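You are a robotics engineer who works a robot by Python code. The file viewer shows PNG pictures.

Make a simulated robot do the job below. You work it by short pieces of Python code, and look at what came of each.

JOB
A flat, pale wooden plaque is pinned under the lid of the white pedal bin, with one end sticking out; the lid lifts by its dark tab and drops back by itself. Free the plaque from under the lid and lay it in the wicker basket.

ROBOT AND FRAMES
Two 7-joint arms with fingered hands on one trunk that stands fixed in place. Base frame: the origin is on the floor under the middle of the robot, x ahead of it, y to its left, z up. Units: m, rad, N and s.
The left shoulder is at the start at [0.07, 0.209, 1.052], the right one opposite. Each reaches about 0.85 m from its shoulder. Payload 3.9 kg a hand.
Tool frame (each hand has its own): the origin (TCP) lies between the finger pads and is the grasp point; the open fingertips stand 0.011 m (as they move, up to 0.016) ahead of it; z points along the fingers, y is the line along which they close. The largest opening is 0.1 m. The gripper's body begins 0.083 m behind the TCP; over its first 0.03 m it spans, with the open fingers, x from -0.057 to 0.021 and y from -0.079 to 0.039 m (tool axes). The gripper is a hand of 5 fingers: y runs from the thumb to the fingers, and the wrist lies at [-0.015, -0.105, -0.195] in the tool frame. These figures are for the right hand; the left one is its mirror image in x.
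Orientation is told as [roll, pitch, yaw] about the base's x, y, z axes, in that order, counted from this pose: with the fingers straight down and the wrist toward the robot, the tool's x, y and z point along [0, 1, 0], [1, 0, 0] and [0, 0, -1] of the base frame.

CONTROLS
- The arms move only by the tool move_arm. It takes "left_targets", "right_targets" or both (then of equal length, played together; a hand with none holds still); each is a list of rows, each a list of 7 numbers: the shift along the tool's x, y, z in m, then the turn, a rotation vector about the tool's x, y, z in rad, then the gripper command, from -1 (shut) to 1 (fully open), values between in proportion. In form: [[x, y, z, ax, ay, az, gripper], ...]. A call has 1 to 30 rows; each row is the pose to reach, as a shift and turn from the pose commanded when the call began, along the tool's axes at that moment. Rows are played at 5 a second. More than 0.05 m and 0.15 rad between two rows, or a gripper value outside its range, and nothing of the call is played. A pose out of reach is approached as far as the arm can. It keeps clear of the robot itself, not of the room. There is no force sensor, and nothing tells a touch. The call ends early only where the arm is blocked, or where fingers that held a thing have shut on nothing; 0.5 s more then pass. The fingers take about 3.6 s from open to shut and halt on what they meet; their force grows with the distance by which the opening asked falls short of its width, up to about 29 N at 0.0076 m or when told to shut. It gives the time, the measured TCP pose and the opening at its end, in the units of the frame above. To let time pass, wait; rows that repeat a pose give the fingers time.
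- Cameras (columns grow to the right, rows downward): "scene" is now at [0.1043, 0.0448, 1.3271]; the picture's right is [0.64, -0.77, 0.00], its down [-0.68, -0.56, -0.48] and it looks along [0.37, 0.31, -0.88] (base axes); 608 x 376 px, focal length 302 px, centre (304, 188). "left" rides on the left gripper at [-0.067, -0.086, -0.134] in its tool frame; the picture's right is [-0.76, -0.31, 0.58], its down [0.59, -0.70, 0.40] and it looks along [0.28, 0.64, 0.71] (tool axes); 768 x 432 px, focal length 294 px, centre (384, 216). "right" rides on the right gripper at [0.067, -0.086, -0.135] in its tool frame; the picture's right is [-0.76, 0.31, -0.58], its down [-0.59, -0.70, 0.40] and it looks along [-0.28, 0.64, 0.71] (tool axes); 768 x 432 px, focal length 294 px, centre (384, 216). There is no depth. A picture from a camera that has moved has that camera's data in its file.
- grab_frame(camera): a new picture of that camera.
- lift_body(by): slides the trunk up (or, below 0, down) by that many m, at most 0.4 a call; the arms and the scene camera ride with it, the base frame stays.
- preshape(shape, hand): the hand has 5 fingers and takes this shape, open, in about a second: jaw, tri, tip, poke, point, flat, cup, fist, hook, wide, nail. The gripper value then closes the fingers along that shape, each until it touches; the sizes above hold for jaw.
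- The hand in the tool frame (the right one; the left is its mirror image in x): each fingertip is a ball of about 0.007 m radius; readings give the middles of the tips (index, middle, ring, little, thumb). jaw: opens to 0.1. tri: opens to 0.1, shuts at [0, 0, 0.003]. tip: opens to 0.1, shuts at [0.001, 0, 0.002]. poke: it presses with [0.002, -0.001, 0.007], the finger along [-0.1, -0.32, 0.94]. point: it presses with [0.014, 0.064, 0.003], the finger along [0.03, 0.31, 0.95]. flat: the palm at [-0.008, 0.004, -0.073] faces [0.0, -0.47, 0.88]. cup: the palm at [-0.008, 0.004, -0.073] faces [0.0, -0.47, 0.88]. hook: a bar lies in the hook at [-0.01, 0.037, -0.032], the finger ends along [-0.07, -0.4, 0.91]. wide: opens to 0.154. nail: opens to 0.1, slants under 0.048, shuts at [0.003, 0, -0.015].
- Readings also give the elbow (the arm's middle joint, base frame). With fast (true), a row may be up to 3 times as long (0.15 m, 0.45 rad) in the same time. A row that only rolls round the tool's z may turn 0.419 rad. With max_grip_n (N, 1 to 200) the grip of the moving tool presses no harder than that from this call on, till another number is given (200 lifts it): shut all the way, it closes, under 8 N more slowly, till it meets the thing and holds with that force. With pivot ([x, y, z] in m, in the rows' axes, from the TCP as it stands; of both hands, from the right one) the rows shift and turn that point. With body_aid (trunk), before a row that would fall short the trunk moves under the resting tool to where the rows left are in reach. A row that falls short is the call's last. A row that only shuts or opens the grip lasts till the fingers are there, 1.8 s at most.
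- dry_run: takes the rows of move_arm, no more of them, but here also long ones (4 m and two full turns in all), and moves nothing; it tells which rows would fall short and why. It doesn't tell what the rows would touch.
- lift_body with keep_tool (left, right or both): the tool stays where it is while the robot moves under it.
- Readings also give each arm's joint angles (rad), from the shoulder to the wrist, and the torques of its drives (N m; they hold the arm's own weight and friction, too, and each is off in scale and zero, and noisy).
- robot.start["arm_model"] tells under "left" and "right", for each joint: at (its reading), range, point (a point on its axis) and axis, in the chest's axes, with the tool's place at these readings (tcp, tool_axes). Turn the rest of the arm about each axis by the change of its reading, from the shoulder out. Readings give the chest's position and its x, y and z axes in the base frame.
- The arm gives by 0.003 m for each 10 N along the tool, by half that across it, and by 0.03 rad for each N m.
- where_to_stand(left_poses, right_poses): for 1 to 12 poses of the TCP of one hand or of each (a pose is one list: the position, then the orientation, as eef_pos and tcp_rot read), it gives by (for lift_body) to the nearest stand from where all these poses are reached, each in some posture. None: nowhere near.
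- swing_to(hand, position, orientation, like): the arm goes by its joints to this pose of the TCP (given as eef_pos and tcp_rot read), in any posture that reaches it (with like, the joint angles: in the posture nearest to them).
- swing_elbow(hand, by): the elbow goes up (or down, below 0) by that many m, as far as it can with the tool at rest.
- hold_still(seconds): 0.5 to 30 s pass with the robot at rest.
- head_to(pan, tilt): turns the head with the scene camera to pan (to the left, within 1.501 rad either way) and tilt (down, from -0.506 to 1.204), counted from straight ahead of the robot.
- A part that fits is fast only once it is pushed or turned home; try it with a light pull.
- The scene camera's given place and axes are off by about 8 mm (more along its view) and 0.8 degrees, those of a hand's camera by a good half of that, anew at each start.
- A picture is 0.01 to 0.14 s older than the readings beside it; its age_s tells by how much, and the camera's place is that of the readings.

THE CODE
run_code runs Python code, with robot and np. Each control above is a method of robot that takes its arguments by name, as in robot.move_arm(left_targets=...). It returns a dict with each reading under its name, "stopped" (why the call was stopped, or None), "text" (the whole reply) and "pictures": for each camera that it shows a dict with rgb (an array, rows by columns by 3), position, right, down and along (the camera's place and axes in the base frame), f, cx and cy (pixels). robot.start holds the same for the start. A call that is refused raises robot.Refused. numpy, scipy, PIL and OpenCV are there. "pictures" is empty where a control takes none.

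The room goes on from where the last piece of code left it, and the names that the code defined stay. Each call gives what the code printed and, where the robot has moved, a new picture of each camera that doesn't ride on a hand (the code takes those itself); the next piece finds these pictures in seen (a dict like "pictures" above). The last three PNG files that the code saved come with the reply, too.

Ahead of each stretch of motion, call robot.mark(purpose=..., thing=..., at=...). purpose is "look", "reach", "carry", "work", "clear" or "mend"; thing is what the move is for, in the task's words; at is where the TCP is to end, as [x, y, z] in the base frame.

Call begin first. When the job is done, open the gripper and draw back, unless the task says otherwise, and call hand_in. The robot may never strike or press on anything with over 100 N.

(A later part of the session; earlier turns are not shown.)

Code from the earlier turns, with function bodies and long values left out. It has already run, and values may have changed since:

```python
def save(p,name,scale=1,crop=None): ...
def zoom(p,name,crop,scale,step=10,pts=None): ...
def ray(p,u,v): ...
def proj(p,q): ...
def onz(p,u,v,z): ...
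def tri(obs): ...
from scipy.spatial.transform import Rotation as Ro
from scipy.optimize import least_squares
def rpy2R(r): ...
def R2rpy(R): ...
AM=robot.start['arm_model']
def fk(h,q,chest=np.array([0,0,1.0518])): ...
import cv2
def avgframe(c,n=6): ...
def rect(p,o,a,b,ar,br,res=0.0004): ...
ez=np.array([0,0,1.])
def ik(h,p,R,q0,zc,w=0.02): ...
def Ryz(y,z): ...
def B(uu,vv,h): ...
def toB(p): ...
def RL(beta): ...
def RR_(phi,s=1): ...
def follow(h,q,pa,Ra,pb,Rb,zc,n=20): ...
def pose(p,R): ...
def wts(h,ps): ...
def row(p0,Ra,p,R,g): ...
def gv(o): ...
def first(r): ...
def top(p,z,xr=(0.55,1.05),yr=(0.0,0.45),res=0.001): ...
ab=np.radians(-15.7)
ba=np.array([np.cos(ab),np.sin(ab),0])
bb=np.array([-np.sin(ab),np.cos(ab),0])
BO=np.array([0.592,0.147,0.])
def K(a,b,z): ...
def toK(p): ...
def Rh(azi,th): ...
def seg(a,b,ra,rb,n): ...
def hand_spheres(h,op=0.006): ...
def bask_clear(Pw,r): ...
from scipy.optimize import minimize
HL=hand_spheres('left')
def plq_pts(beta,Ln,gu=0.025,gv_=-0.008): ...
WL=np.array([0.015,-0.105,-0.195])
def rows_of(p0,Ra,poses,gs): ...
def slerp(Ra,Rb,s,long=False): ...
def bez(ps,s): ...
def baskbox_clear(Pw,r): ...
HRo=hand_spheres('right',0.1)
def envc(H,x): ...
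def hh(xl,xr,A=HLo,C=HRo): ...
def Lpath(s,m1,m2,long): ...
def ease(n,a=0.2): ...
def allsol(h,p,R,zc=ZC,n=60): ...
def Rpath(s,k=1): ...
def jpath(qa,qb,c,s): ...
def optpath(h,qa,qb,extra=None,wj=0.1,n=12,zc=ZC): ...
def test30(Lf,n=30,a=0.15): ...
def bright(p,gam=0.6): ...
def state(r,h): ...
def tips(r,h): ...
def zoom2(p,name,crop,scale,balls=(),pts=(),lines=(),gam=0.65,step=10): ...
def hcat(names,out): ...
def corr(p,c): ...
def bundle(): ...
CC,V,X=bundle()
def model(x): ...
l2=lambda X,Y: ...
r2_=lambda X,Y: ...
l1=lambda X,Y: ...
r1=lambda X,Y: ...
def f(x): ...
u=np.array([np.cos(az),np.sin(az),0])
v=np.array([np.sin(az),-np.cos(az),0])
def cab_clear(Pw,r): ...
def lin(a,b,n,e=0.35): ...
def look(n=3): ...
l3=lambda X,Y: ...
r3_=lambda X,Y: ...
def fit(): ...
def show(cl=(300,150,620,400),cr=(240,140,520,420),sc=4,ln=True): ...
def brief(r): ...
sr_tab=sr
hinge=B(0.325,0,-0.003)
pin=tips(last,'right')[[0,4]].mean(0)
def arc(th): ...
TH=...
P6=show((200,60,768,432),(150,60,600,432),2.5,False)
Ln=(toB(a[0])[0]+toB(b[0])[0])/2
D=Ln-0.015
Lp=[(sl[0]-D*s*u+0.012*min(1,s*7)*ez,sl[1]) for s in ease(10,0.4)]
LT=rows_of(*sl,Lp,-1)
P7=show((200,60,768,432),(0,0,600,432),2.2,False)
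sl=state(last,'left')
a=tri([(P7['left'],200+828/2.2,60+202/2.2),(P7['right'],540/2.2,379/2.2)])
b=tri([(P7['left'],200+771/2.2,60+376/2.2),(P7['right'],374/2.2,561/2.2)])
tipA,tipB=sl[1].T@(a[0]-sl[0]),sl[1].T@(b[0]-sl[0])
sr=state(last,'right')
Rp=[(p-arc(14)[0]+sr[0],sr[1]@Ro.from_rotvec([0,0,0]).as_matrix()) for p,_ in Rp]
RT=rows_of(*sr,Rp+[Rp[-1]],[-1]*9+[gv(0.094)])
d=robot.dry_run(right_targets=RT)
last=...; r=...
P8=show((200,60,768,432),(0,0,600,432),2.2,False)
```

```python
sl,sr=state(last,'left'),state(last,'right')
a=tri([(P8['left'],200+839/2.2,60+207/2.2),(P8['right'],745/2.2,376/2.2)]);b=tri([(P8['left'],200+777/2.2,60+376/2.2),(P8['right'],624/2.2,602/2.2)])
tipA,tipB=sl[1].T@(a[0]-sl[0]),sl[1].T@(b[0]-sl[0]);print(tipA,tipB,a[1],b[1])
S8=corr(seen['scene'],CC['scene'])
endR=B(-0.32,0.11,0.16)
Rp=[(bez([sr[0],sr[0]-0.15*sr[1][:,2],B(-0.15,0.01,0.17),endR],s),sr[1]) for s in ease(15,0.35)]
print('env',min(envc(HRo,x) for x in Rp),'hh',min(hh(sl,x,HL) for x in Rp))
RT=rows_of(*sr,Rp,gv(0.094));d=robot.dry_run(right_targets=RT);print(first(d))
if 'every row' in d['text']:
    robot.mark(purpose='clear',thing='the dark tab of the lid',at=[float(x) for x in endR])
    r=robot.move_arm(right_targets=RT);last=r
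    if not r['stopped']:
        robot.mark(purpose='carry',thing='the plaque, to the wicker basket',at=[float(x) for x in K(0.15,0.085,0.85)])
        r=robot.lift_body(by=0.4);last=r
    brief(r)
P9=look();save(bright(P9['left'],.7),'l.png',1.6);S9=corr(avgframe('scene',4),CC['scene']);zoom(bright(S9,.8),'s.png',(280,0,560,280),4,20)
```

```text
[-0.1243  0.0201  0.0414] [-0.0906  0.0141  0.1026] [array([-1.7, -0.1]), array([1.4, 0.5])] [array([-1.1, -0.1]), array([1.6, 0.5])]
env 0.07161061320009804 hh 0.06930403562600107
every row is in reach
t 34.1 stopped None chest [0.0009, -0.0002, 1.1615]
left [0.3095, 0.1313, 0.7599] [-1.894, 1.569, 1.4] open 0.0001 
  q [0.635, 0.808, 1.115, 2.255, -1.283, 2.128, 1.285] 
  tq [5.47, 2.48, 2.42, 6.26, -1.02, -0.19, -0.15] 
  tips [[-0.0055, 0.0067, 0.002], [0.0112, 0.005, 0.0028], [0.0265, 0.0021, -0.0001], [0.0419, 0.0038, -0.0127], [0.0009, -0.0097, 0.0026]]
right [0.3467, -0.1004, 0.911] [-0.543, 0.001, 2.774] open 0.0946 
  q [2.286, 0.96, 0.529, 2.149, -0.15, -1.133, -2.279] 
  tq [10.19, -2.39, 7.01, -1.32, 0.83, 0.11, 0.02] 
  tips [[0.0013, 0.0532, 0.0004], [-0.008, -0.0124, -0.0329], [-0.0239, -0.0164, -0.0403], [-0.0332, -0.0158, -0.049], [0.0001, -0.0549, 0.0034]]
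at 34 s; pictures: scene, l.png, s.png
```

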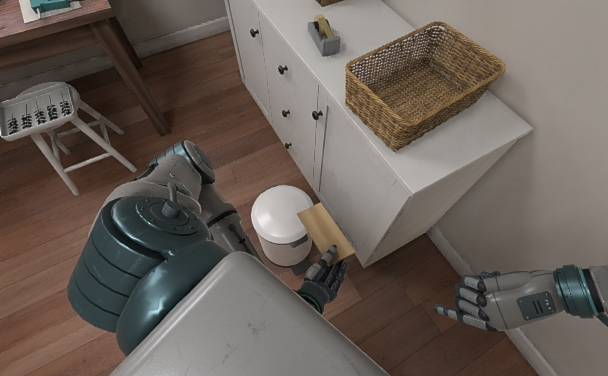

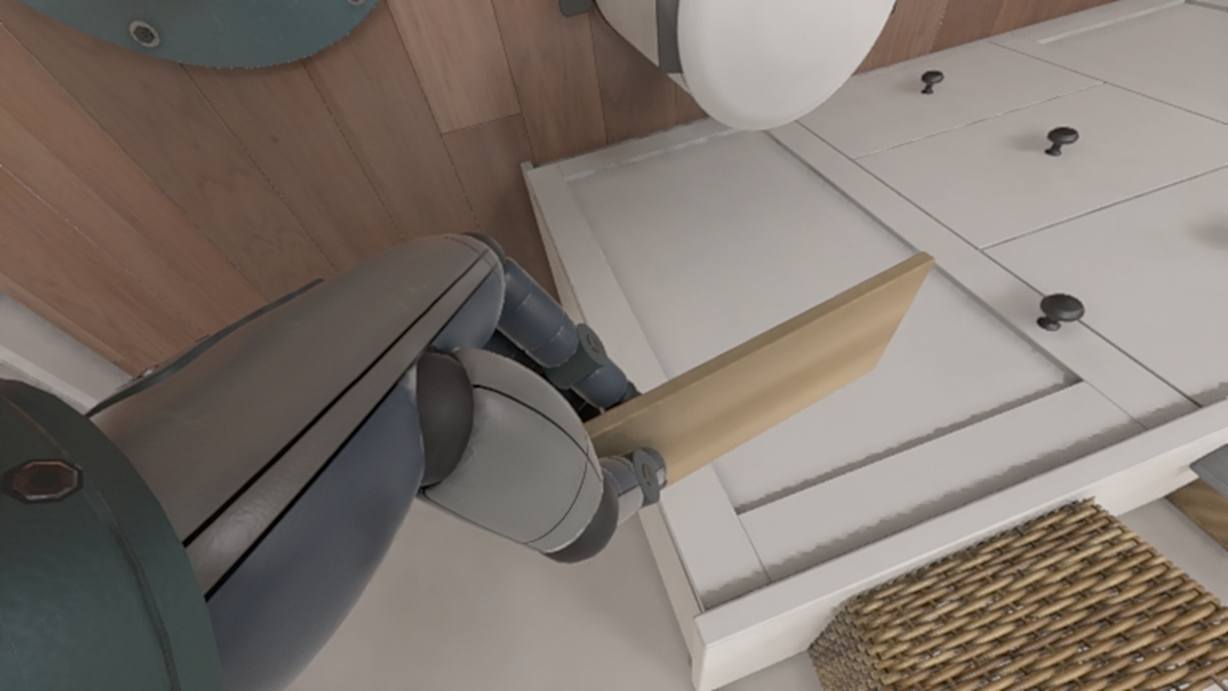

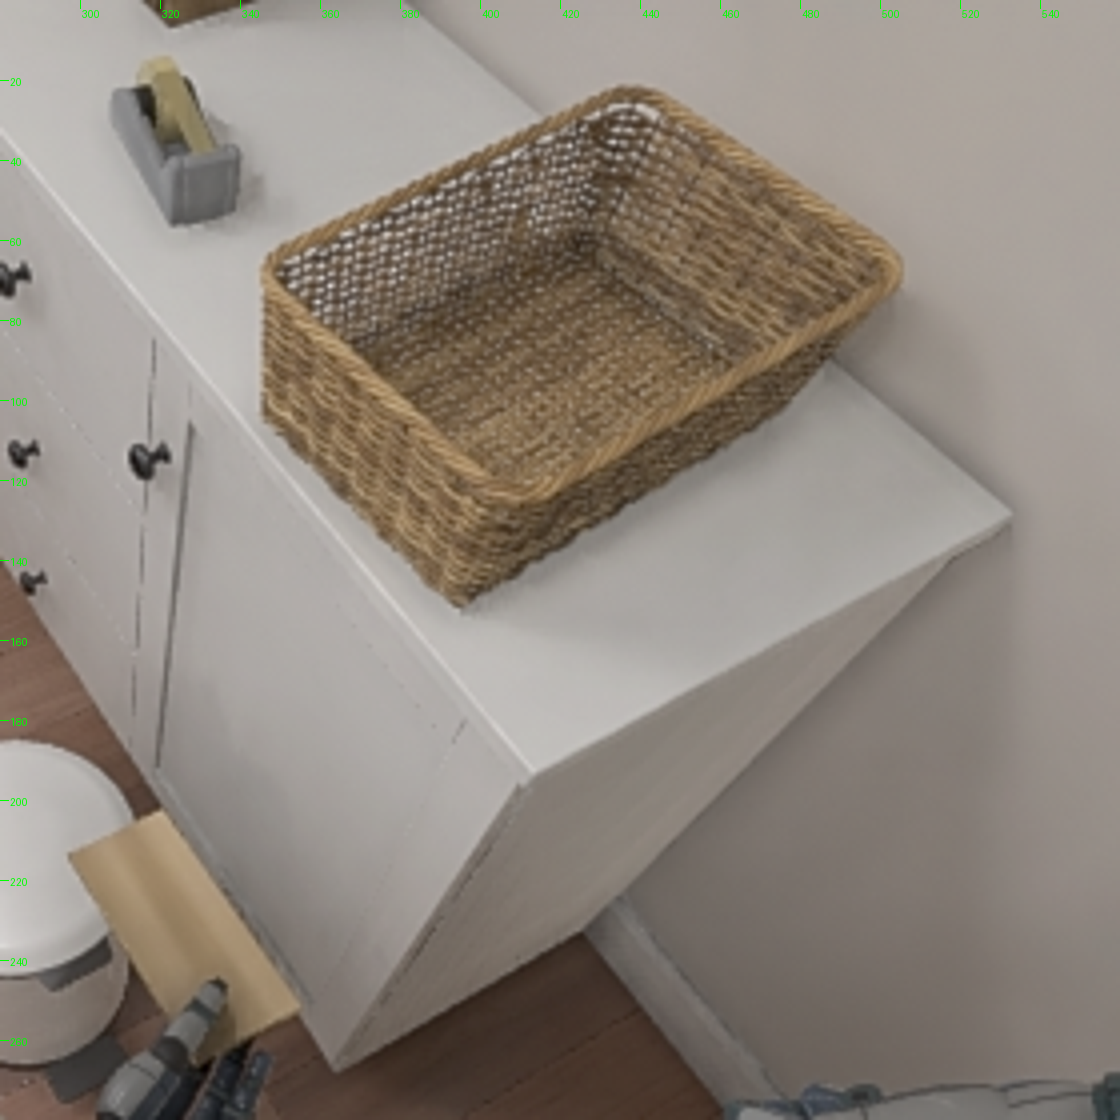

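```python
sl=state(last,'left');L9=P9['left']
CORN=np.array([[0,-.035,.0025],[0,.035,.0025],[.16,.035,.0025],[.16,-.035,.0025]])*[1,-1,1]   # plaque axes: along, toward near edge, up
def fitplq(pts,lns,x0,sl):
    def W(x): return sl[0]+(x[:3]+Ro.from_rotvec(x[3:]).apply(CORN))@sl[1].T
    def f(x):
        w=W(x);r=[]
        for p,i,uv in pts: r+=list(proj(p,w[i])-uv)
        for p,i,j,uv in lns:
            a,b=proj(p,w[i]),proj(p,w[j]);d=(b-a)/np.linalg.norm(b-a);e=np.array(uv)-a;r.append(d[0]*e[1]-d[1]*e[0])
        n=Ro.from_rotvec(x[3:]).apply([0,0,1]);r.append(n@(np.array([0,-0.0015,0.002])-x[:3])*1000)
        return np.r_[r,(x-x0)*[100,100,100,5,5,5]]
    s=least_squares(f,x0);print('res',s.fun.round(1));return s.x
Rq=RL(60).T@np.array([u,-v,ez]).T;x0=np.r_[RL(60).T@(-0.029*u+0.008*v),Ro.from_matrix(Rq).as_rotvec()]
s9=lambda X,Y:(280+X/4,Y/4)
xp=fitplq([(L9,3,(936/1.6,260/1.6)),(L9,2,(873/1.6,370/1.6)),(S9,3,s9(68,856)),(S9,2,s9(163,810)),(S9,1,s9(304,1010)),(S9,0,s9(200,1064))],[(L9,0,3,(592/1.6,438/1.6)),(L9,1,2,(667/1.6,486/1.6))],x0,sl)
Q=xp[:3]+Ro.from_rotvec(xp[3:]).apply(CORN*[1,1,0]);print(Q)
t=tri([(S9,*s9(533,778)),(L9,707/1.6,646/1.6)]);print('cab top corner',t)
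t=tri([(S9,*s9(263,413)),(L9,1091/1.6,497/1.6)]);print('bk far-front',t)
t=tri([(S9,*s9(460,609)),(L9,850/1.6,598/1.6)]);print('bk near-front',t)
rim=[K(0,0,0.92),K(0.343,0,0.92),K(0.343,0.229,0.92),K(0,0.229,0.92),K(0,0,0.92)]
bot=[K(0.0255,0.0195,0.8),K(0.3175,0.0195,0.8),K(0.3175,0.2095,0.8),K(0.0255,0.2095,0.8),K(0.0255,0.0195,0.8)]
zoom2(S9,'s.png',(330,10,530,170),6,lines=[rim,bot],gam=0.8,step=20)
```

```text
res [-0.7  0.7  0.2 -0.  -1.3 -0.4 -1.  -0.5  0.2 -1.2  0.1 -0.1  0.6  0.9
 -1.9  0.3 -0.8  0.1 -0.8  0.6  0.2]
[[ 0.0149 -0.0096 -0.0371]
 [ 0.0495 -0.0063  0.0236]
 [-0.0885  0.0176  0.101 ]
 [-0.1231  0.0144  0.0402]]
cab top corner (array([0.5334, 0.0624, 0.7995]), [array([-0.8, -1.1]), array([-2.9,  0.4])])
bk far-front (array([0.666 , 0.359 , 0.8049]), [array([-0.8, -0.3]), array([-2.1,  0.7])])
bk near-front (array([0.6097, 0.1607, 0.8026]), [array([-0.8, -0.7]), array([-2.2,  0.4])])
at 34 s; pictures: s.png
```

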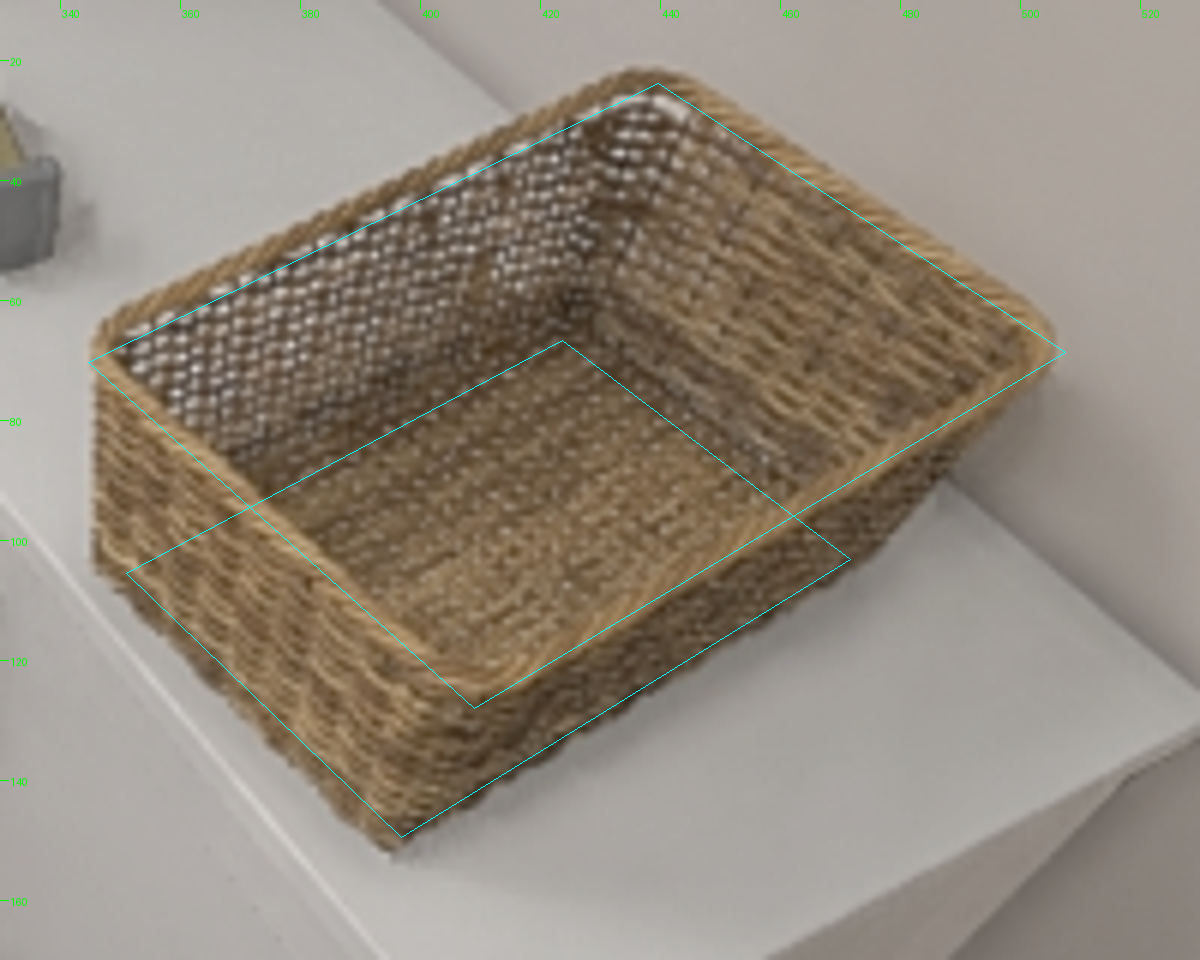

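```python
ZF=0.81
def bask_clear(Pw,r):
    k=(Pw-BO)@np.array([ba,bb,ez]).T
    f=np.clip((k[:,2]-0.80)/0.125,0,1)
    da=(0.146+0.017*f)-np.abs(k[:,0]-0.1715);db=(0.095+0.011*f)-np.abs(k[:,1]-0.117)
    d=np.minimum(da,db);dd=np.where(d>-0.009,d,-d-0.018)
    up=k[:,2]-0.935
    w=np.where(up>0,np.hypot(np.maximum(dd,0),up),d)
    return w-r,k[:,2]-ZF-r
def baskbox_clear(Pw,r):
    k=(Pw-BO)@np.array([ba,bb,ez]).T
    d=np.maximum(np.abs(k-[0.1715,0.117,0.865])-[0.182,0.125,0.07],0)
    return np.linalg.norm(d,axis=1)-r
def place_pose(xp,a,b,yaw,slope,h=0,pitch=0):
    # low long edge starts at (a,b), h over the floor
    Rw=Ro.from_euler('xyz',[np.radians(slope),np.radians(pitch),ab+np.radians(yaw)]).as_matrix()
    R=Rw@Ro.from_rotvec(xp[3:]).as_matrix().T
    q1=xp[:3]+Ro.from_rotvec(xp[3:]).apply([0,-0.035,-0.0025])
    return K(a,b,ZF+h)-R@q1,R,Rw
HL25=hand_spheres('left',0.03);zc=last['chest position'][2];qn=np.array(last['left_joint angles'])
for a,b,yaw,slope in ((0.12,0.07,0,48),(0.11,0.065,0,48),(0.11,0.075,-8,48),(0.10,0.08,-12,48),(0.12,0.07,0,40)):
    p,R,Rw=place_pose(xp,a,b,yaw,slope)
    w,f=bask_clear(p+HL[:,:3]@R.T,HL[:,3]);w2,f2=bask_clear(p+Q@R.T,0.003);w3,f3=bask_clear(p+0.045*Rw[:,1]+HL25[:,:3]@R.T,HL25[:,3]);wr=p+R@WL
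    print(a,b,yaw,slope,toK(p),'hand wall %.3f floor %.3f plq wall %.3f withdrawn wall %.3f'%(w.min(),f.min(),w2.min(),w3.min()),'reach',np.linalg.norm(wr-[0.07,0.209,zc]).round(3),np.linalg.norm(wr+0.045*Rw[:,1]-[0.07,0.209,zc]).round(3))
p,R,Rw=place_pose(xp,0.11,0.07,-5,48);allsol('left',p,R,zc,40)
```

```text
0.12 0.07 0 48 [0.1522 0.1007 0.8424] hand wall 0.016 floor -0.001 plq wall 0.036 withdrawn wall 0.000 reach 0.613 0.619
0.11 0.065 0 48 [0.1422 0.0957 0.8424] hand wall 0.008 floor -0.001 plq wall 0.039 withdrawn wall 0.005 reach 0.602 0.608
0.11 0.075 -8 48 [0.1462 0.1009 0.8424] hand wall 0.017 floor -0.001 plq wall 0.027 withdrawn wall -0.004 reach 0.622 0.632
0.1 0.08 -12 48 [0.1379 0.1033 0.8424] hand wall 0.014 floor -0.001 plq wall 0.021 withdrawn wall -0.008 reach 0.623 0.635
0.12 0.07 0 40 [0.1522 0.1049 0.8379] hand wall 0.009 floor -0.011 plq wall 0.036 withdrawn wall -0.015 reach 0.628 0.637
    [ 1.31  0.47  1.66  0.61 -1.13 -1.06  1.75] [0.33 0.31 1.09]
    [ 1.41  0.46  1.35  0.61 -0.87 -0.97  1.7 ] [0.34 0.31 1.11]
    [ 1.62  0.32  0.54  0.61 -0.01 -0.82  1.42] [0.35 0.29 1.15]
    [ 1.66  0.2   0.17  0.61  0.49 -0.82  1.25] [0.35 0.26 1.16]
    [ 1.64  0.01 -0.4   0.61  1.24 -0.94  1.09] [0.36 0.22 1.15]
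    [ 1.52 -0.14 -0.99  0.61  1.93 -1.14  1.1 ] [0.36 0.19 1.13]
    [ 1.42 -0.18 -1.33  0.61  2.28 -1.25  1.15] [0.35 0.18 1.11]
    [ 1.67  0.13 -0.05  0.61 -2.81  0.85 -2.41] [0.36 0.25 1.16]
    [ 1.61 -0.04 -0.58  0.61 -2.21  0.99 -2.6 ] [0.36 0.21 1.15]
    [ 1.38 -0.19 -1.44  0.61 -1.47  1.28 -2.68] [0.35 0.18 1.1 ]
    [ 1.25  0.46  1.84  0.61  1.27  1.12 -1.97] [0.33 0.31 1.08]
    [ 1.45  0.45  1.22  0.61  1.9   0.94 -1.98] [0.34 0.31 1.12]
    [ 1.63  0.3   0.46  0.61  2.81  0.81 -2.19] [0.35 0.28 1.15]
at 34 s; pictures: none, as the robot has not moved
```

```python
def wd(Rw,k): return Rw@np.array([-k,1,0])*0.045
def con(x,det=False):
    p,R,Rw=place_pose(xp,x[0],x[1],x[2]*100,x[3]*100,0.16*np.sin(np.radians(x[4]*100)),x[4]*100);dW=wd(Rw,x[6])
    w,f=bask_clear(p+HL[:,:3]@R.T,HL[:,3]);w2,f2=bask_clear(p+Q@R.T,0.003);w3,f3=bask_clear(p+dW+HL25[:,:3]@R.T,HL25[:,3]);wr=p+R@WL
    if det: print(toK(p),'hand wall %.3f floor %.3f plq wall %.3f withdrawn wall %.3f'%(w.min(),f.min(),w2.min(),w3.min()),'wrist',wr,np.hypot(*(wr[:2]-[.07,.209])),np.hypot(*((wr+dW)[:2]-[.07,.209])),'com',(p+R@Q.mean(0))[2]-ZF)
    return np.r_[w-x[5],w2-x[5]*0.8,w3-x[5],f-0.008,0.608-np.hypot(*(wr[:2]-[.07,.209])),0.612-np.hypot(*((wr+dW)[:2]-[.07,.209]))]
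for smax in (0.48,0.55):
    s=minimize(lambda x:-x[5],[0.12,0.06,0,0.48,0.02,0.01,0],bounds=[(0,.2),(0,.2),(-.4,.4),(.42,smax),(0,0.06),(0,.1),(-0.2,0.5)],constraints={'type':'ineq','fun':con},method='SLSQP');print(s.x);con(s.x,True)
xs=s.x
p,R,Rw=place_pose(xp,xs[0],xs[1],xs[2]*100,xs[3]*100,0.16*np.sin(np.radians(xs[4]*100)),xs[4]*100)
over=(p+0.155*ez,R)
qO,e=ik('left',*over,np.array([1.6,0.4,1.5,0.6,-1.0,-1.2,1.7]),zc,0.005);print(qO,e)
PQ=np.array([np.r_[Q[0]+(Q[1]-Q[0])*i+(Q[3]-Q[0])*j,0.004] for i in (0,.5,1) for j in np.linspace(0,1,6)]);HP=np.vstack([HL,PQ])
sr=state(last,'right')
nq=Ro.from_rotvec(xp[3:]).apply([0,0,1])
cands={}
for wj in (0.5,1.0):
    c2=optpath('left',qn,qO,lambda s,x:[40*max(0,(0.045 if s<0.8 else 0.03)-envc(HP,x)),20*max(0,0.06-hh(x,sr,HP))],wj,16,zc)
    Lp=[fk('left',jpath(qn,qO,c2,s),np.array([0,0,zc]))[:2] for s in ease(22,0.3)]
    LT=rows_of(*sl,Lp,-1);d=np.diff(np.vstack([np.zeros(7),LT]),axis=0)
    print([x[0].round(2).tolist() for x in Lp[1::2]]);print('env',[round(float(envc(HP,x)),3) for x in Lp[1::2]],'tilt',[int(np.degrees(np.arccos((x[1]@nq)[2]))) for x in Lp[1::2]])
    print(np.linalg.norm(d[:,:3],axis=1).max(),np.linalg.norm(d[:,3:6],axis=1).max(),first(robot.dry_run(left_targets=LT)));cands[wj]=Lp
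    print('  with descent',first(robot.dry_run(left_targets=rows_of(*sl,Lp+[(p,R),(p+wd(Rw,xs[6]),R)],-1))))
```

```text
[0.1099 0.0451 0.0053 0.48   0.06   0.026  0.0013]
[0.1451 0.0762 0.8556] hand wall 0.029 floor 0.017 plq wall 0.021 withdrawn wall 0.026 wrist [0.6658 0.2586 1.0448] 0.5978899853483574 0.6119856369224055 com 0.03589352267146628
[ 0.1525  0.0563  0.3522  0.55    0.06    0.0403 -0.1052]
[0.1664 0.0987 0.8591] hand wall 0.044 floor 0.023 plq wall 0.032 withdrawn wall 0.040 wrist [0.6716 0.1909 1.0533] 0.6018774823687468 0.6011221191767577 com 0.03830162540179638
[ 1.7905  0.3494  1.2028  0.7485 -1.0569 -1.461   2.9329] 3.589076729083781e-05
[[0.34, 0.12, 0.78], [0.39, 0.09, 0.81], [0.45, 0.03, 0.84], [0.5, -0.03, 0.85], [0.55, -0.08, 0.85], [0.62, -0.09, 0.86], [0.69, -0.07, 0.9], [0.74, -0.02, 0.96], [0.78, 0.06, 1.0], [0.78, 0.14, 1.01], [0.78, 0.2, 1.01]]
env [0.152, 0.075, 0.045, 0.059, 0.067, 0.045, 0.054, 0.037, 0.025, 0.031, 0.027] tilt [7, 5, 8, 10, 7, 2, 12, 26, 40, 49, 55]
0.05024614586866162 0.14598809741277208 every row is in reach
  with descent every row is in reach
[[0.33, 0.12, 0.77], [0.36, 0.09, 0.79], [0.42, 0.04, 0.83], [0.48, -0.02, 0.87], [0.54, -0.06, 0.9], [0.6, -0.07, 0.92], [0.67, -0.06, 0.96], [0.73, 0.0, 0.99], [0.77, 0.09, 1.01], [0.78, 0.16, 1.02], [0.78, 0.2, 1.01]]
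env [0.163, 0.098, 0.048, 0.075, 0.067, 0.044, 0.059, 0.044, 0.04, 0.034, 0.027] tilt [7, 8, 15, 20, 19, 12, 11, 23, 38, 49, 55]
0.0498812608938406 0.1752016620067335 every row is in reach
  with descent every row is in reach
at 34 s; pictures: scene
```

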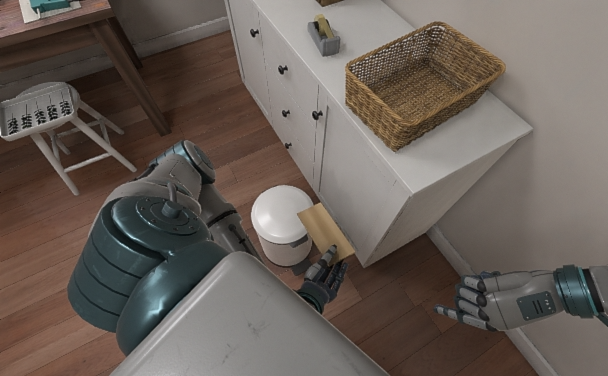

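```python
s=minimize(lambda x:-x[5],[0.13,0.05,0.15,0.52,0.04,0.01,0],bounds=[(0,.2),(0,.2),(-.4,.18),(.42,0.53),(0,0.05),(0,.1),(-0.05,0.5)],constraints={'type':'ineq','fun':con},method='SLSQP');xs=s.x;print(xs);con(xs,True)
p,R,Rw=place_pose(xp,xs[0],xs[1],xs[2]*100,xs[3]*100,0.16*np.sin(np.radians(xs[4]*100)),xs[4]*100)
over=(p+0.16*ez,R)
qO,e=ik('left',*over,np.array([1.7,0.4,1.3,0.6,-1.0,-1.3,2.3]),zc,0.005);print(qO,e)
ch=np.array([0,0,zc])
def optpath2(qa,qb,c0,extra,wj,n=16):
    sN=np.linspace(0,1,n+1);rg=np.array(AM['left']['range'])
    def f(c):
        Qq=np.array([jpath(qa,qb,c,s) for s in sN]);X=[fk('left',q,ch)[:2] for q in Qq]
        return np.concatenate([np.diff([x[0] for x in X],axis=0).ravel()*8,np.ravel([Ro.from_matrix(a[1].T@b[1]).as_rotvec() for a,b in zip(X[:-1],X[1:])]),np.diff(Qq,axis=0).ravel()*wj,3*np.maximum(0,np.maximum(Qq-rg[:,1]+0.15,rg[:,0]+0.15-Qq)).ravel(),np.ravel([extra(s,x) for s,x in zip(sN,X)])])
    return least_squares(f,c0,max_nfev=40).x
ref=lambda s:bez([sl[0],[0.46,0.08,0.92],[0.52,0.12,1.08],over[0]],s)
c0=optpath2(qn,qO,np.zeros(14),lambda s,x:20*(x[0]-ref(s)),0.5)
for wj in (0.5,1.0):
    c2=optpath2(qn,qO,c0,lambda s,x:np.r_[60*max(0,(0.05 if s<0.8 else 0.035)-envc(HP,x)),20*max(0,0.06-hh(x,sr,HP)),3*(x[0]-ref(s))],wj)
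    Lp=[fk('left',jpath(qn,qO,c2,s),ch)[:2] for s in ease(22,0.3)]
    LT=rows_of(*sl,Lp,-1);d=np.diff(np.vstack([np.zeros(7),LT]),axis=0)
    print([x[0].round(2).tolist() for x in Lp[1::2]]);print('env',[round(float(envc(HP,x)),3) for x in Lp[1::2]],'tilt',[int(np.degrees(np.arccos((x[1]@nq)[2]))) for x in Lp[1::2]],'hh',min(hh(x,sr,HP) for x in Lp))
    print(np.linalg.norm(d[:,:3],axis=1).max(),np.linalg.norm(d[:,3:6],axis=1).max(),np.linalg.norm(d[:,3:6],axis=1).sum(),first(robot.dry_run(left_targets=LT)));cands[wj]=Lp
    print('  with descent',first(robot.dry_run(left_targets=rows_of(*sl,Lp+[(p,R),(p+wd(Rw,xs[6]),R)],-1))))
```

```text
[0.1362 0.0521 0.18   0.53   0.05   0.0344 0.1028]
[0.161  0.0894 0.856 ] hand wall 0.036 floor 0.019 plq wall 0.028 withdrawn wall 0.034 wrist [0.6632 0.2217 1.0472] 0.5933381565688675 0.591970841377239 com 0.03631714788664464
[ 1.7919  0.4542  1.2376  0.8414 -1.0199 -1.3484  2.5777] 1.5390607981990904e-05
[[0.33, 0.13, 0.78], [0.36, 0.13, 0.81], [0.39, 0.12, 0.86], [0.42, 0.11, 0.91], [0.46, 0.11, 0.96], [0.51, 0.12, 1.0], [0.56, 0.15, 1.03], [0.63, 0.17, 1.05], [0.7, 0.18, 1.04], [0.75, 0.19, 1.02], [0.77, 0.19, 1.02]]
env [0.16, 0.114, 0.065, 0.048, 0.067, 0.057, 0.05, 0.052, 0.055, 0.043, 0.032] tilt [5, 10, 19, 24, 25, 23, 21, 21, 31, 44, 53] hh 0.13814830812609025
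0.038699693990119015 0.16308573552718755 2.522774610643596 every row is in reach
  with descent every row is in reach
[[0.33, 0.13, 0.78], [0.35, 0.13, 0.81], [0.38, 0.12, 0.87], [0.42, 0.11, 0.92], [0.46, 0.11, 0.96], [0.51, 0.12, 1.0], [0.57, 0.14, 1.03], [0.64, 0.17, 1.05], [0.71, 0.18, 1.04], [0.75, 0.19, 1.02], [0.77, 0.19, 1.02]]
env [0.165, 0.118, 0.066, 0.046, 0.063, 0.062, 0.049, 0.053, 0.057, 0.045, 0.032] tilt [5, 7, 15, 20, 20, 17, 14, 17, 29, 44, 53] hh 0.13064641803380378
0.03930808925728114 0.16069255969563037 2.4535956888836745 every row is in reach
  with descent every row is in reach
at 34 s; pictures: scene
```

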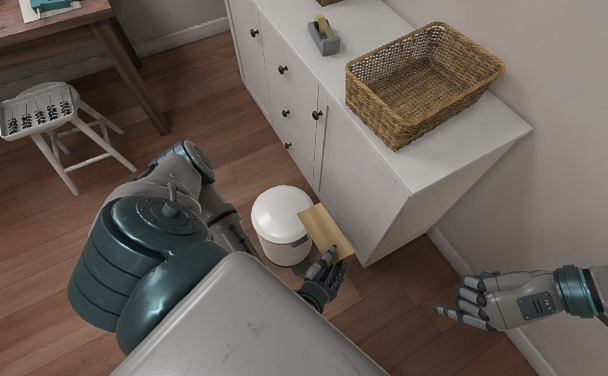

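```python
sE=ease(25,0.25)
Lp=[fk('left',jpath(qn,qO,c2,s),ch)[:2] for s in sE]
dzs=0.085*ease(7,0.45)
Lp=Lp[:23]+[(Lp[min(23+i,24)][0]-dzs[i]*ez,Lp[min(23+i,24)][1]) for i in range(7)]
print([round(float(bask_clear(x[0]+HP[:,:3]@x[1].T,HP[:,3])[0].min()),3) for x in Lp[18:]])
LT=rows_of(*sl,Lp,-1);d=np.diff(np.vstack([np.zeros(7),LT]),axis=0);print(np.linalg.norm(d[:,3:6],axis=1).max())
d=robot.dry_run(left_targets=LT);print(first(d))
if 'every row' in d['text']:
    robot.mark(purpose='carry',thing='the plaque, to the wicker basket',at=[float(x) for x in p])
    r=robot.move_arm(left_targets=LT);last=r;brief(r)
def showb():
    sl=state(last,'left');Lc=corr(avgframe('left',3),CC['left']);Sc=corr(avgframe('scene',4),CC['scene'])
    w=list(sl[0]+(xp[:3]+Ro.from_rotvec(xp[3:]).apply(CORN))@sl[1].T);w+=w[:1]
    rim=[K(0,0.0025,0.925),K(0.343,0.0025,0.925),K(0.343,0.2315,0.925),K(0,0.2315,0.925),K(0,0.0025,0.925)]
    bot=[K(0.0255,0.022,ZF),K(0.3175,0.022,ZF),K(0.3175,0.212,ZF),K(0.0255,0.212,ZF),K(0.0255,0.022,ZF)]
    zoom2(Lc,'l.png',(0,0,768,432),2,lines=[w,bot],gam=0.75,step=40);zoom2(Sc,'s.png',(300,0,530,170),5,lines=[w,rim],gam=0.8,step=20)
    return Lc,Sc
L10,S10=showb();r10=last
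```

```text
[0.056, 0.061, 0.069, 0.066, 0.061, 0.055, 0.046, 0.039, 0.035, 0.035, 0.034, 0.033]
0.14524502602757322
every row is in reach
t 40.6 stopped None chest [0.0011, -0.0004, 1.1615]
left [0.7732, 0.19, 0.9305] [-0.521, 0.696, 1.491] open 0.0012 
  q [1.623, 0.461, 1.295, 0.841, -1.18, -1.208, 2.562] 
  tq [20.93, 0.01, 5.72, -2.16, -0.3, 0.25, -0.06] 
  tips [[-0.0029, 0.0068, 0.002], [0.0107, 0.006, 0.0035], [0.0281, 0.0016, -0.0011], [0.0419, 0.0038, -0.0127], [0.0012, -0.0088, 0.0033]]
right [0.3469, -0.1006, 0.9112] [-0.543, -0.001, 2.774] open 0.0946 
  q [2.29, 0.958, 0.525, 2.149, -0.147, -1.133, -2.281] 
  tq [10.79, -2.78, 6.98, -0.86, 0.95, -0.03, 0.1] 
  tips [[0.0013, 0.0532, 0.0004], [-0.008, -0.0124, -0.0329], [-0.0239, -0.0164, -0.0403], [-0.0332, -0.0158, -0.049], [0.0001, -0.0549, 0.0034]]
at 41 s; pictures: scene, l.png, s.png
```

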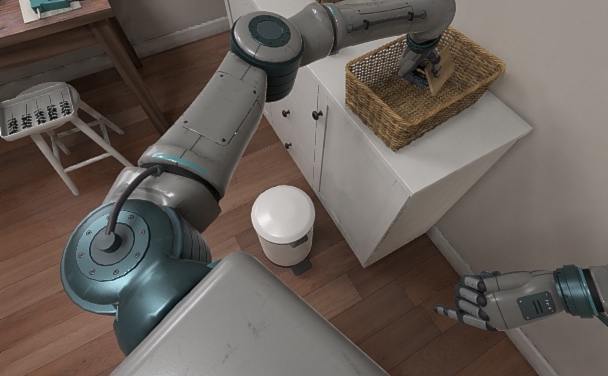

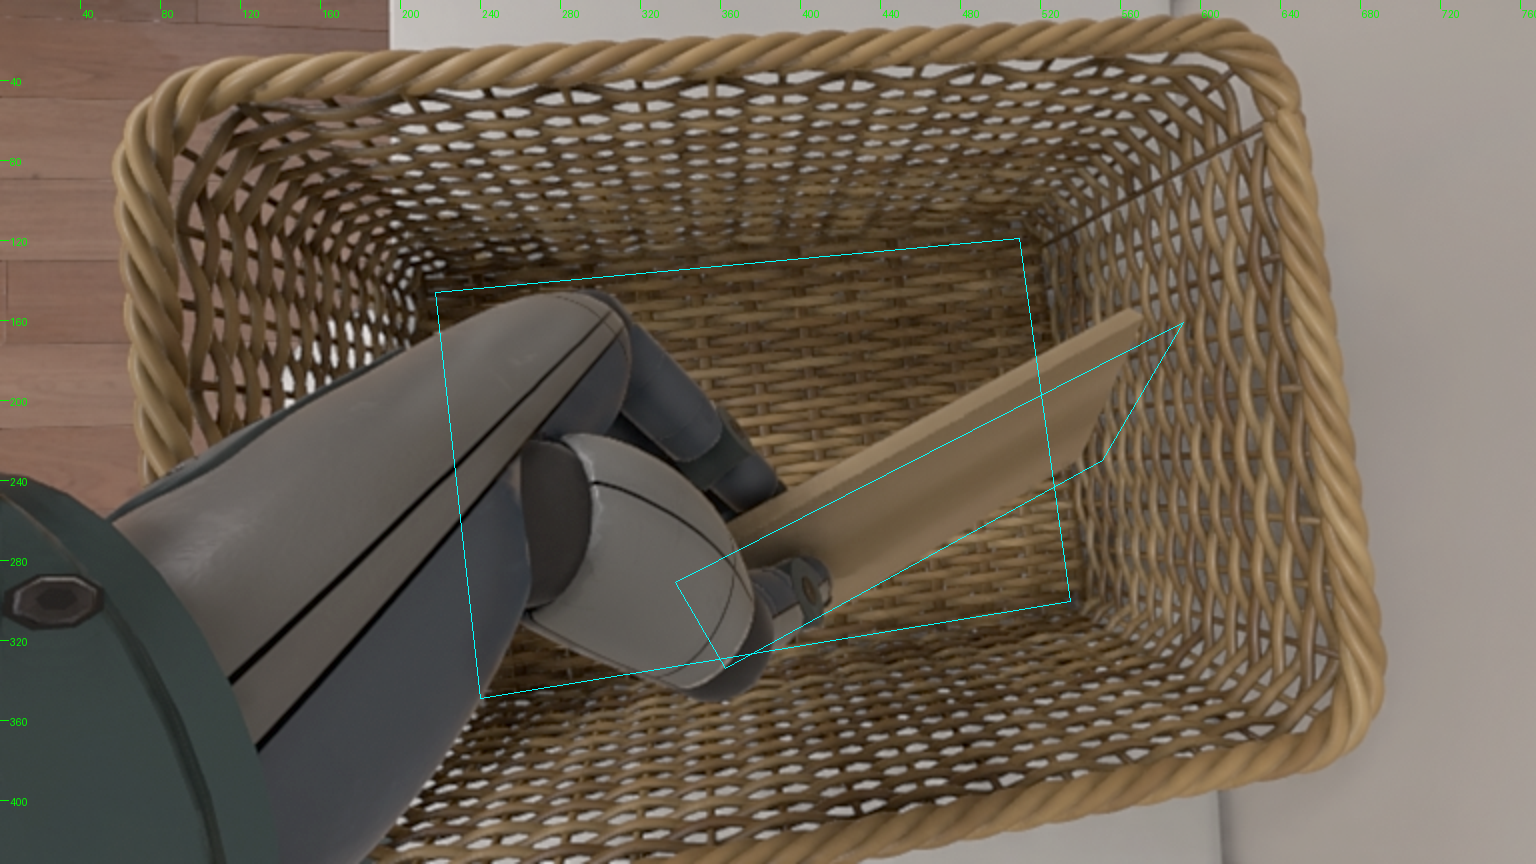

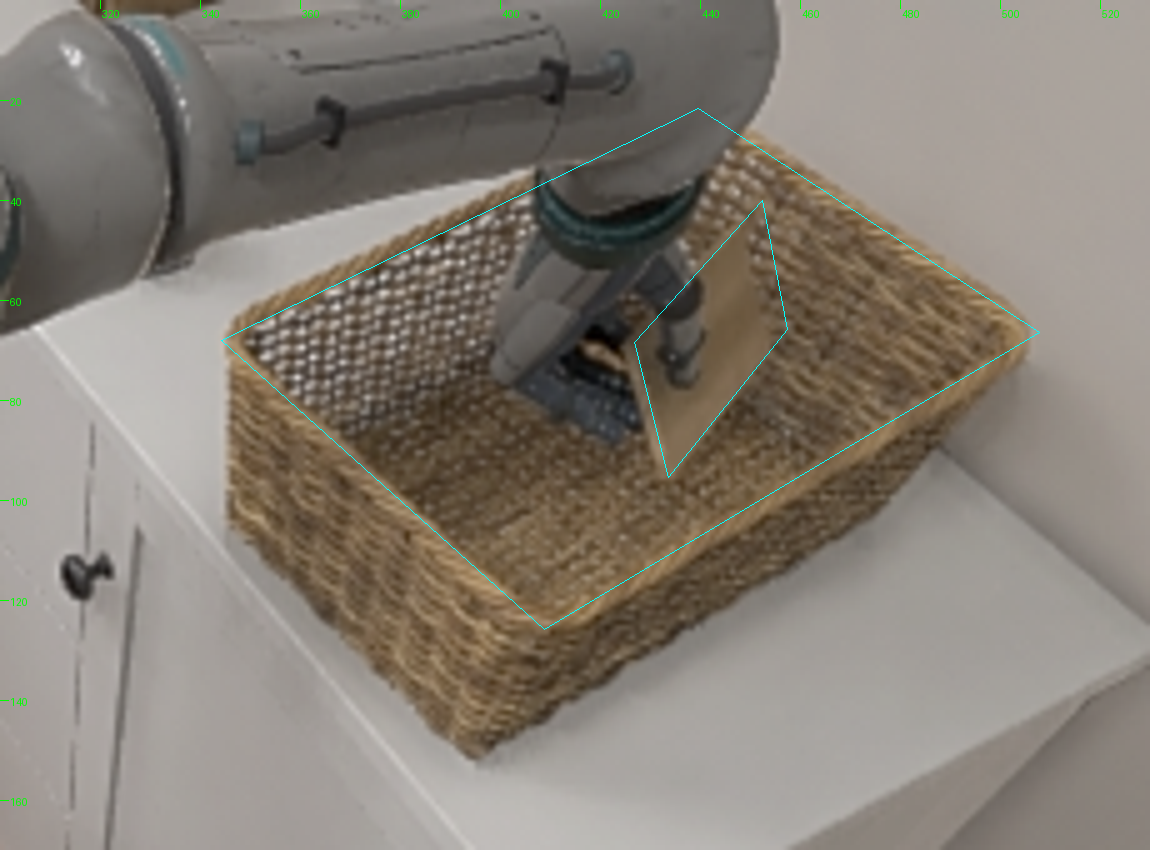

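```python
sl=state(last,'left');s10=lambda X,Y:(300+X/5,Y/5)
xp=fitplq([(L10,3,(1146/2,318/2)),(L10,2,(1079/2,456/2)),(S10,3,s10(745,215)),(S10,2,s10(775,340)),(S10,1,s10(666,478)),(S10,0,s10(629,344))],[(L10,0,3,(738/2,541/2)),(L10,1,2,(832/2,606/2))],xp,sl)
Q=xp[:3]+Ro.from_rotvec(xp[3:]).apply(CORN*[1,1,-1]);W=sl[0]+Q@sl[1].T;print(np.array([toK(w) for w in W]))
drop=W[:,2].min()-0.811;print('drop',drop)
tgt=(sl[0]-drop*ez,sl[1])
w,f=bask_clear(tgt[0]+HL[:,:3]@tgt[1].T,HL[:,3]);print(w.min(),f.min())
LT=rows_of(*sl,lin(sl,tgt,7,0.45),-1);d=robot.dry_run(left_targets=LT);print(first(d))
if 'every row' in d['text'] and 0.05<drop<0.085:
    r=robot.move_arm(left_targets=LT);last=r;brief(r)
    L11,S11=showb()
    # floor height from the two left views
    for z in np.arange(0.795,0.826,0.003):
        A=[cv2.cvtColor(rect(pp,K(0,0,z),ba,bb,(0.2,0.29),(0.155,0.2),0.0005),cv2.COLOR_RGB2GRAY).astype(np.float32) for pp in (L10,L11)]
        A=[a-cv2.GaussianBlur(a,(0,0),10) for a in A];sh=cv2.phaseCorrelate(A[0],A[1])
        print(round(z,3),round(np.corrcoef(A[0].ravel(),A[1].ravel())[0,1],2),np.round(sh[0],1),round(sh[1],2))
```

```text
res [ 0.4 -0.5 -0.4  0.6 -0.2 -0.2 -0.3  0.3  0.2  0.5  0.2  0.2 -0.  -0.1
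  0.4  0.2 -0.  -0.1 -0.2  0.1 -0.3]
[[0.1274 0.0951 0.9534]
 [0.1349 0.0514 0.8992]
 [0.2843 0.1044 0.8774]
 [0.2767 0.148  0.9317]]
drop 0.06643206467091634
0.04014139963055782 0.02734621478027089
every row is in reach
t 42.4 stopped None chest [0.001, -0.0002, 1.1615]
left [0.7727, 0.1906, 0.8641] [-0.521, 0.696, 1.491] open 0.0018 
  q [1.52, 0.407, 1.243, 0.747, -1.197, -1.066, 2.489] 
  tq [21.36, 0.62, 5.4, -2.39, -0.39, 0.28, -0.05] 
  tips [[-0.0024, 0.0077, 0.0016], [0.0111, 0.0066, 0.0044], [0.0269, 0.0032, -0.0008], [0.0419, 0.0038, -0.0127], [0.0022, -0.0092, 0.0017]]
right [0.3469, -0.1004, 0.9114] [-0.543, 0.001, 2.774] open 0.0946 
  q [2.29, 0.958, 0.525, 2.149, -0.147, -1.133, -2.281] 
  tq [10.14, -2.32, 7.01, -1.14, 0.88, 0.02, 0.08] 
  tips [[0.0013, 0.0532, 0.0004], [-0.008, -0.0124, -0.0329], [-0.0239, -0.0164, -0.0403], [-0.0332, -0.0158, -0.049], [0.0001, -0.0549, 0.0034]]
0.795 0.83 [0.2 0.5] 0.34
0.798 0.84 [-0.4  0.1] 0.33
0.801 0.84 [-0.4 -0.2] 0.32
0.804 0.82 [-0.4 -0. ] 0.34
0.807 0.78 [-0.9 -0.6] 0.28
0.81 0.71 [-0.3 -0.7] 0.26
0.813 0.63 [-2.3 -1.3] 0.26
0.816 0.54 [-2.5  7.9] -0.03
0.819 0.44 [ 0.1 37.7] -0.05
0.822 0.34 [ -0.6 -33.5] -0.05
0.825 0.28 [20.4  2.6] -0.0
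at 42 s; pictures: scene, l.png, s.png
```

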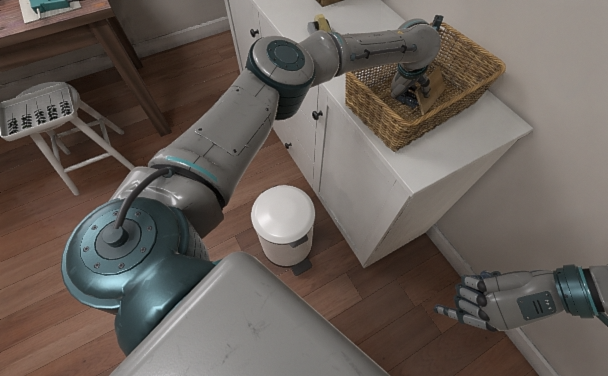

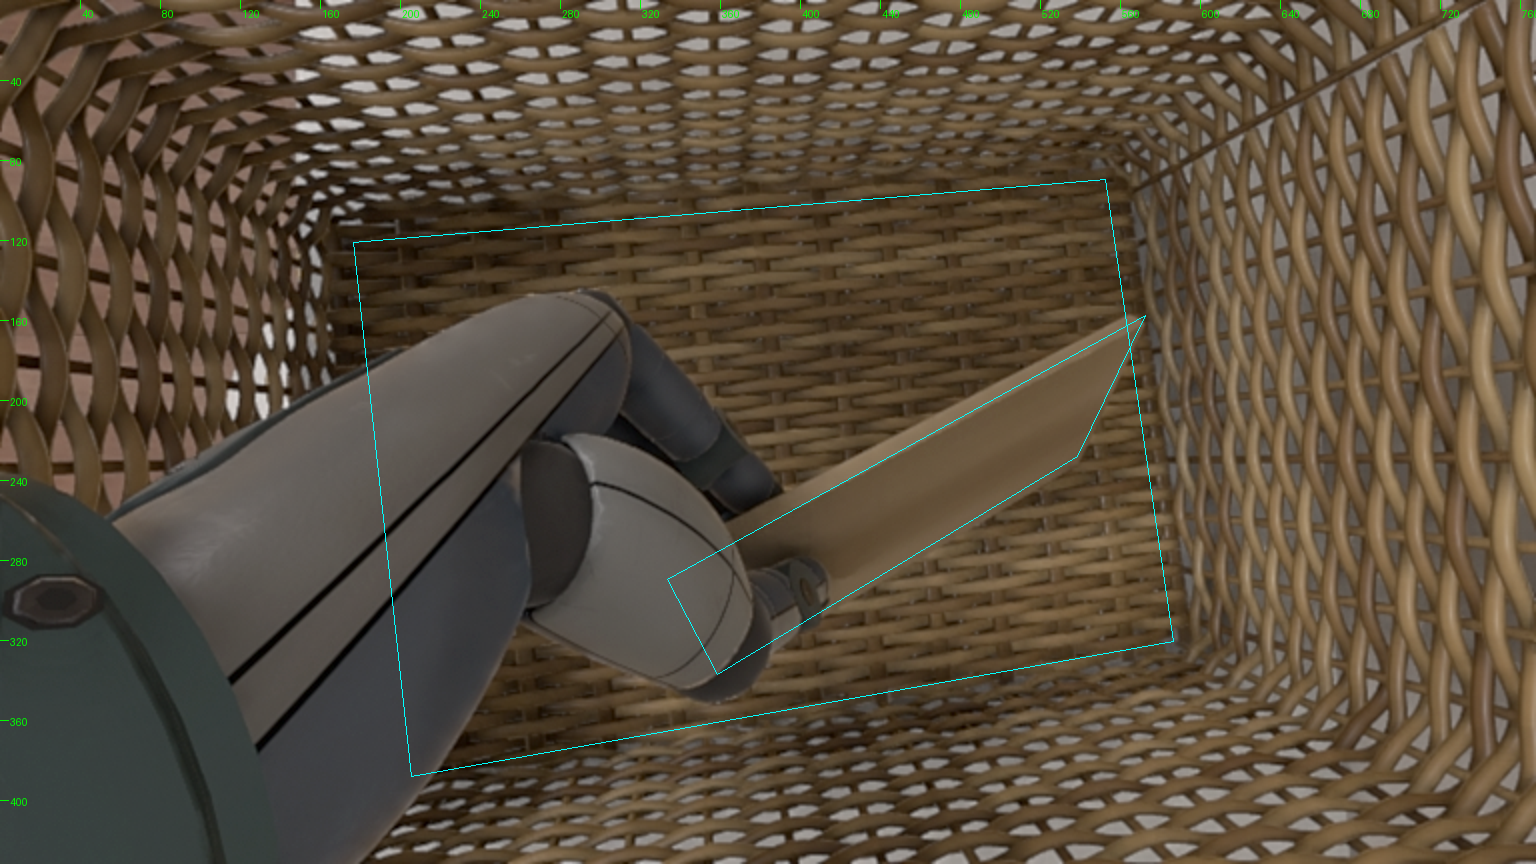

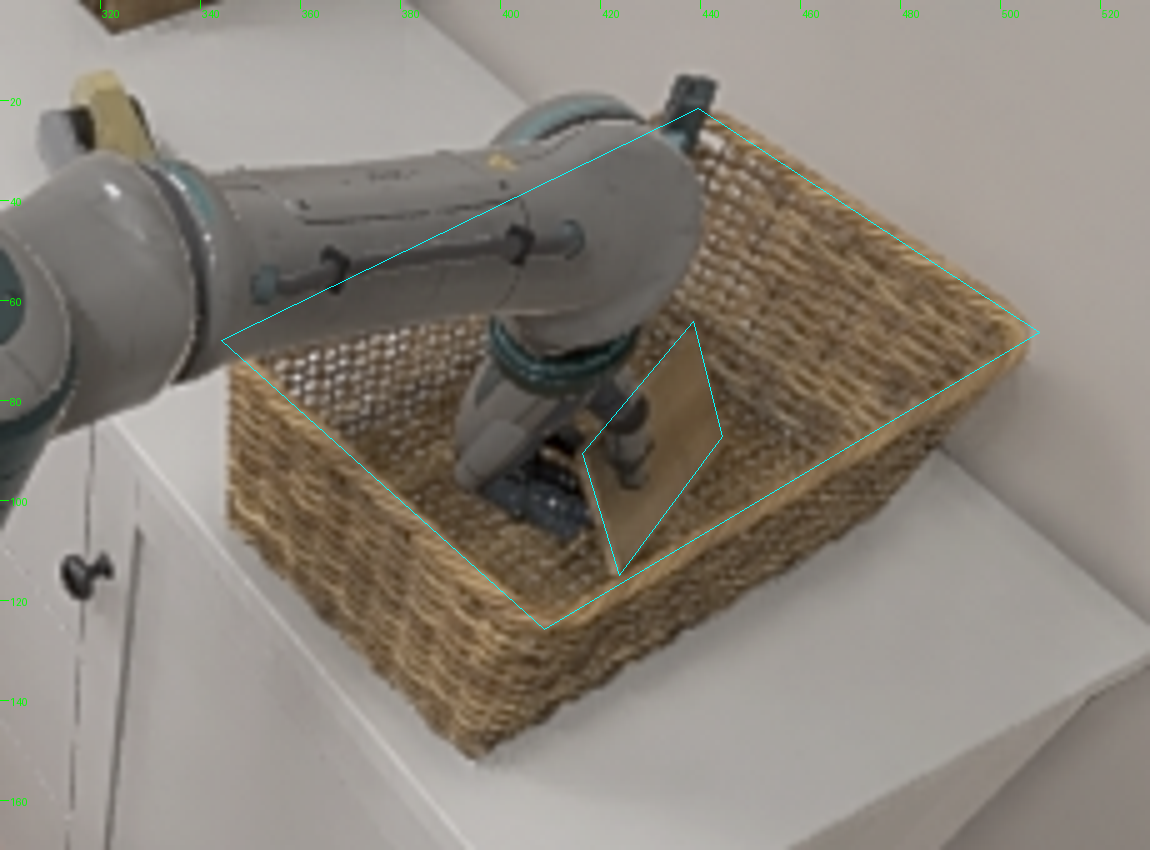

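```python
ZF=0.803
sl=state(last,'left');Rw=sl[1]@Ro.from_rotvec(xp[3:]).as_matrix()
al=Rw[:,0].copy();al[2]=0;al/=np.linalg.norm(al);side=np.cross(ez,al)
tgt=(sl[0]-0.021*ez,Ro.from_rotvec(-side*np.radians(4)).as_matrix()@sl[1])
w,f=bask_clear(tgt[0]+HL[:,:3]@tgt[1].T,HL[:,3]);print(w.min(),f.min(),np.array([toK(x) for x in tgt[0]+Q@tgt[1].T]))
Lp=lin(sl,tgt,4,0.45)
LT=rows_of(*sl,Lp+[tgt],[-1]*4+[gv(0.02)]);d=robot.dry_run(left_targets=LT);print(first(d))
if 'every row' in d['text'] and w.min()>0.015:
    robot.mark(purpose='carry',thing='the plaque, into the wicker basket',at=[float(x) for x in tgt[0]])
    r=robot.move_arm(left_targets=LT);last=r;brief(r)
    L12,S12=showb()
```

```text
0.024512883896207843 0.010974119241119249 [[0.1253 0.095  0.8638]
 [0.1364 0.0526 0.8092]
 [0.2869 0.106  0.7985]
 [0.2757 0.1483 0.8531]]
every row is in reach
t 44.4 stopped None chest [0.0009, -0.0002, 1.1615]
left [0.7725, 0.1892, 0.8433] [-0.61, 0.691, 1.432] open 0.0189 
  q [1.503, 0.438, 1.189, 0.824, -1.295, -0.913, 2.527] 
  tq [20.94, 0.08, 5.71, -2.64, -0.29, 0.33, -0.1] 
  tips [[-0.0056, 0.0185, 0.0036], [0.0113, 0.017, 0.0032], [0.0277, 0.016, -0.0004], [0.0421, 0.0188, -0.012], [-0.0008, -0.0184, 0.0026]]
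right [0.3468, -0.1004, 0.9114] [-0.543, 0.001, 2.774] open 0.0946 
  q [2.29, 0.958, 0.525, 2.149, -0.147, -1.133, -2.281] 
  tq [10.33, -2.56, 6.94, -0.96, 0.88, 0.0, 0.09] 
  tips [[0.0013, 0.0532, 0.0004], [-0.008, -0.0124, -0.0329], [-0.0239, -0.0164, -0.0403], [-0.0332, -0.0158, -0.049], [0.0001, -0.0549, 0.0034]]
at 44 s; pictures: scene, l.png, s.png
```

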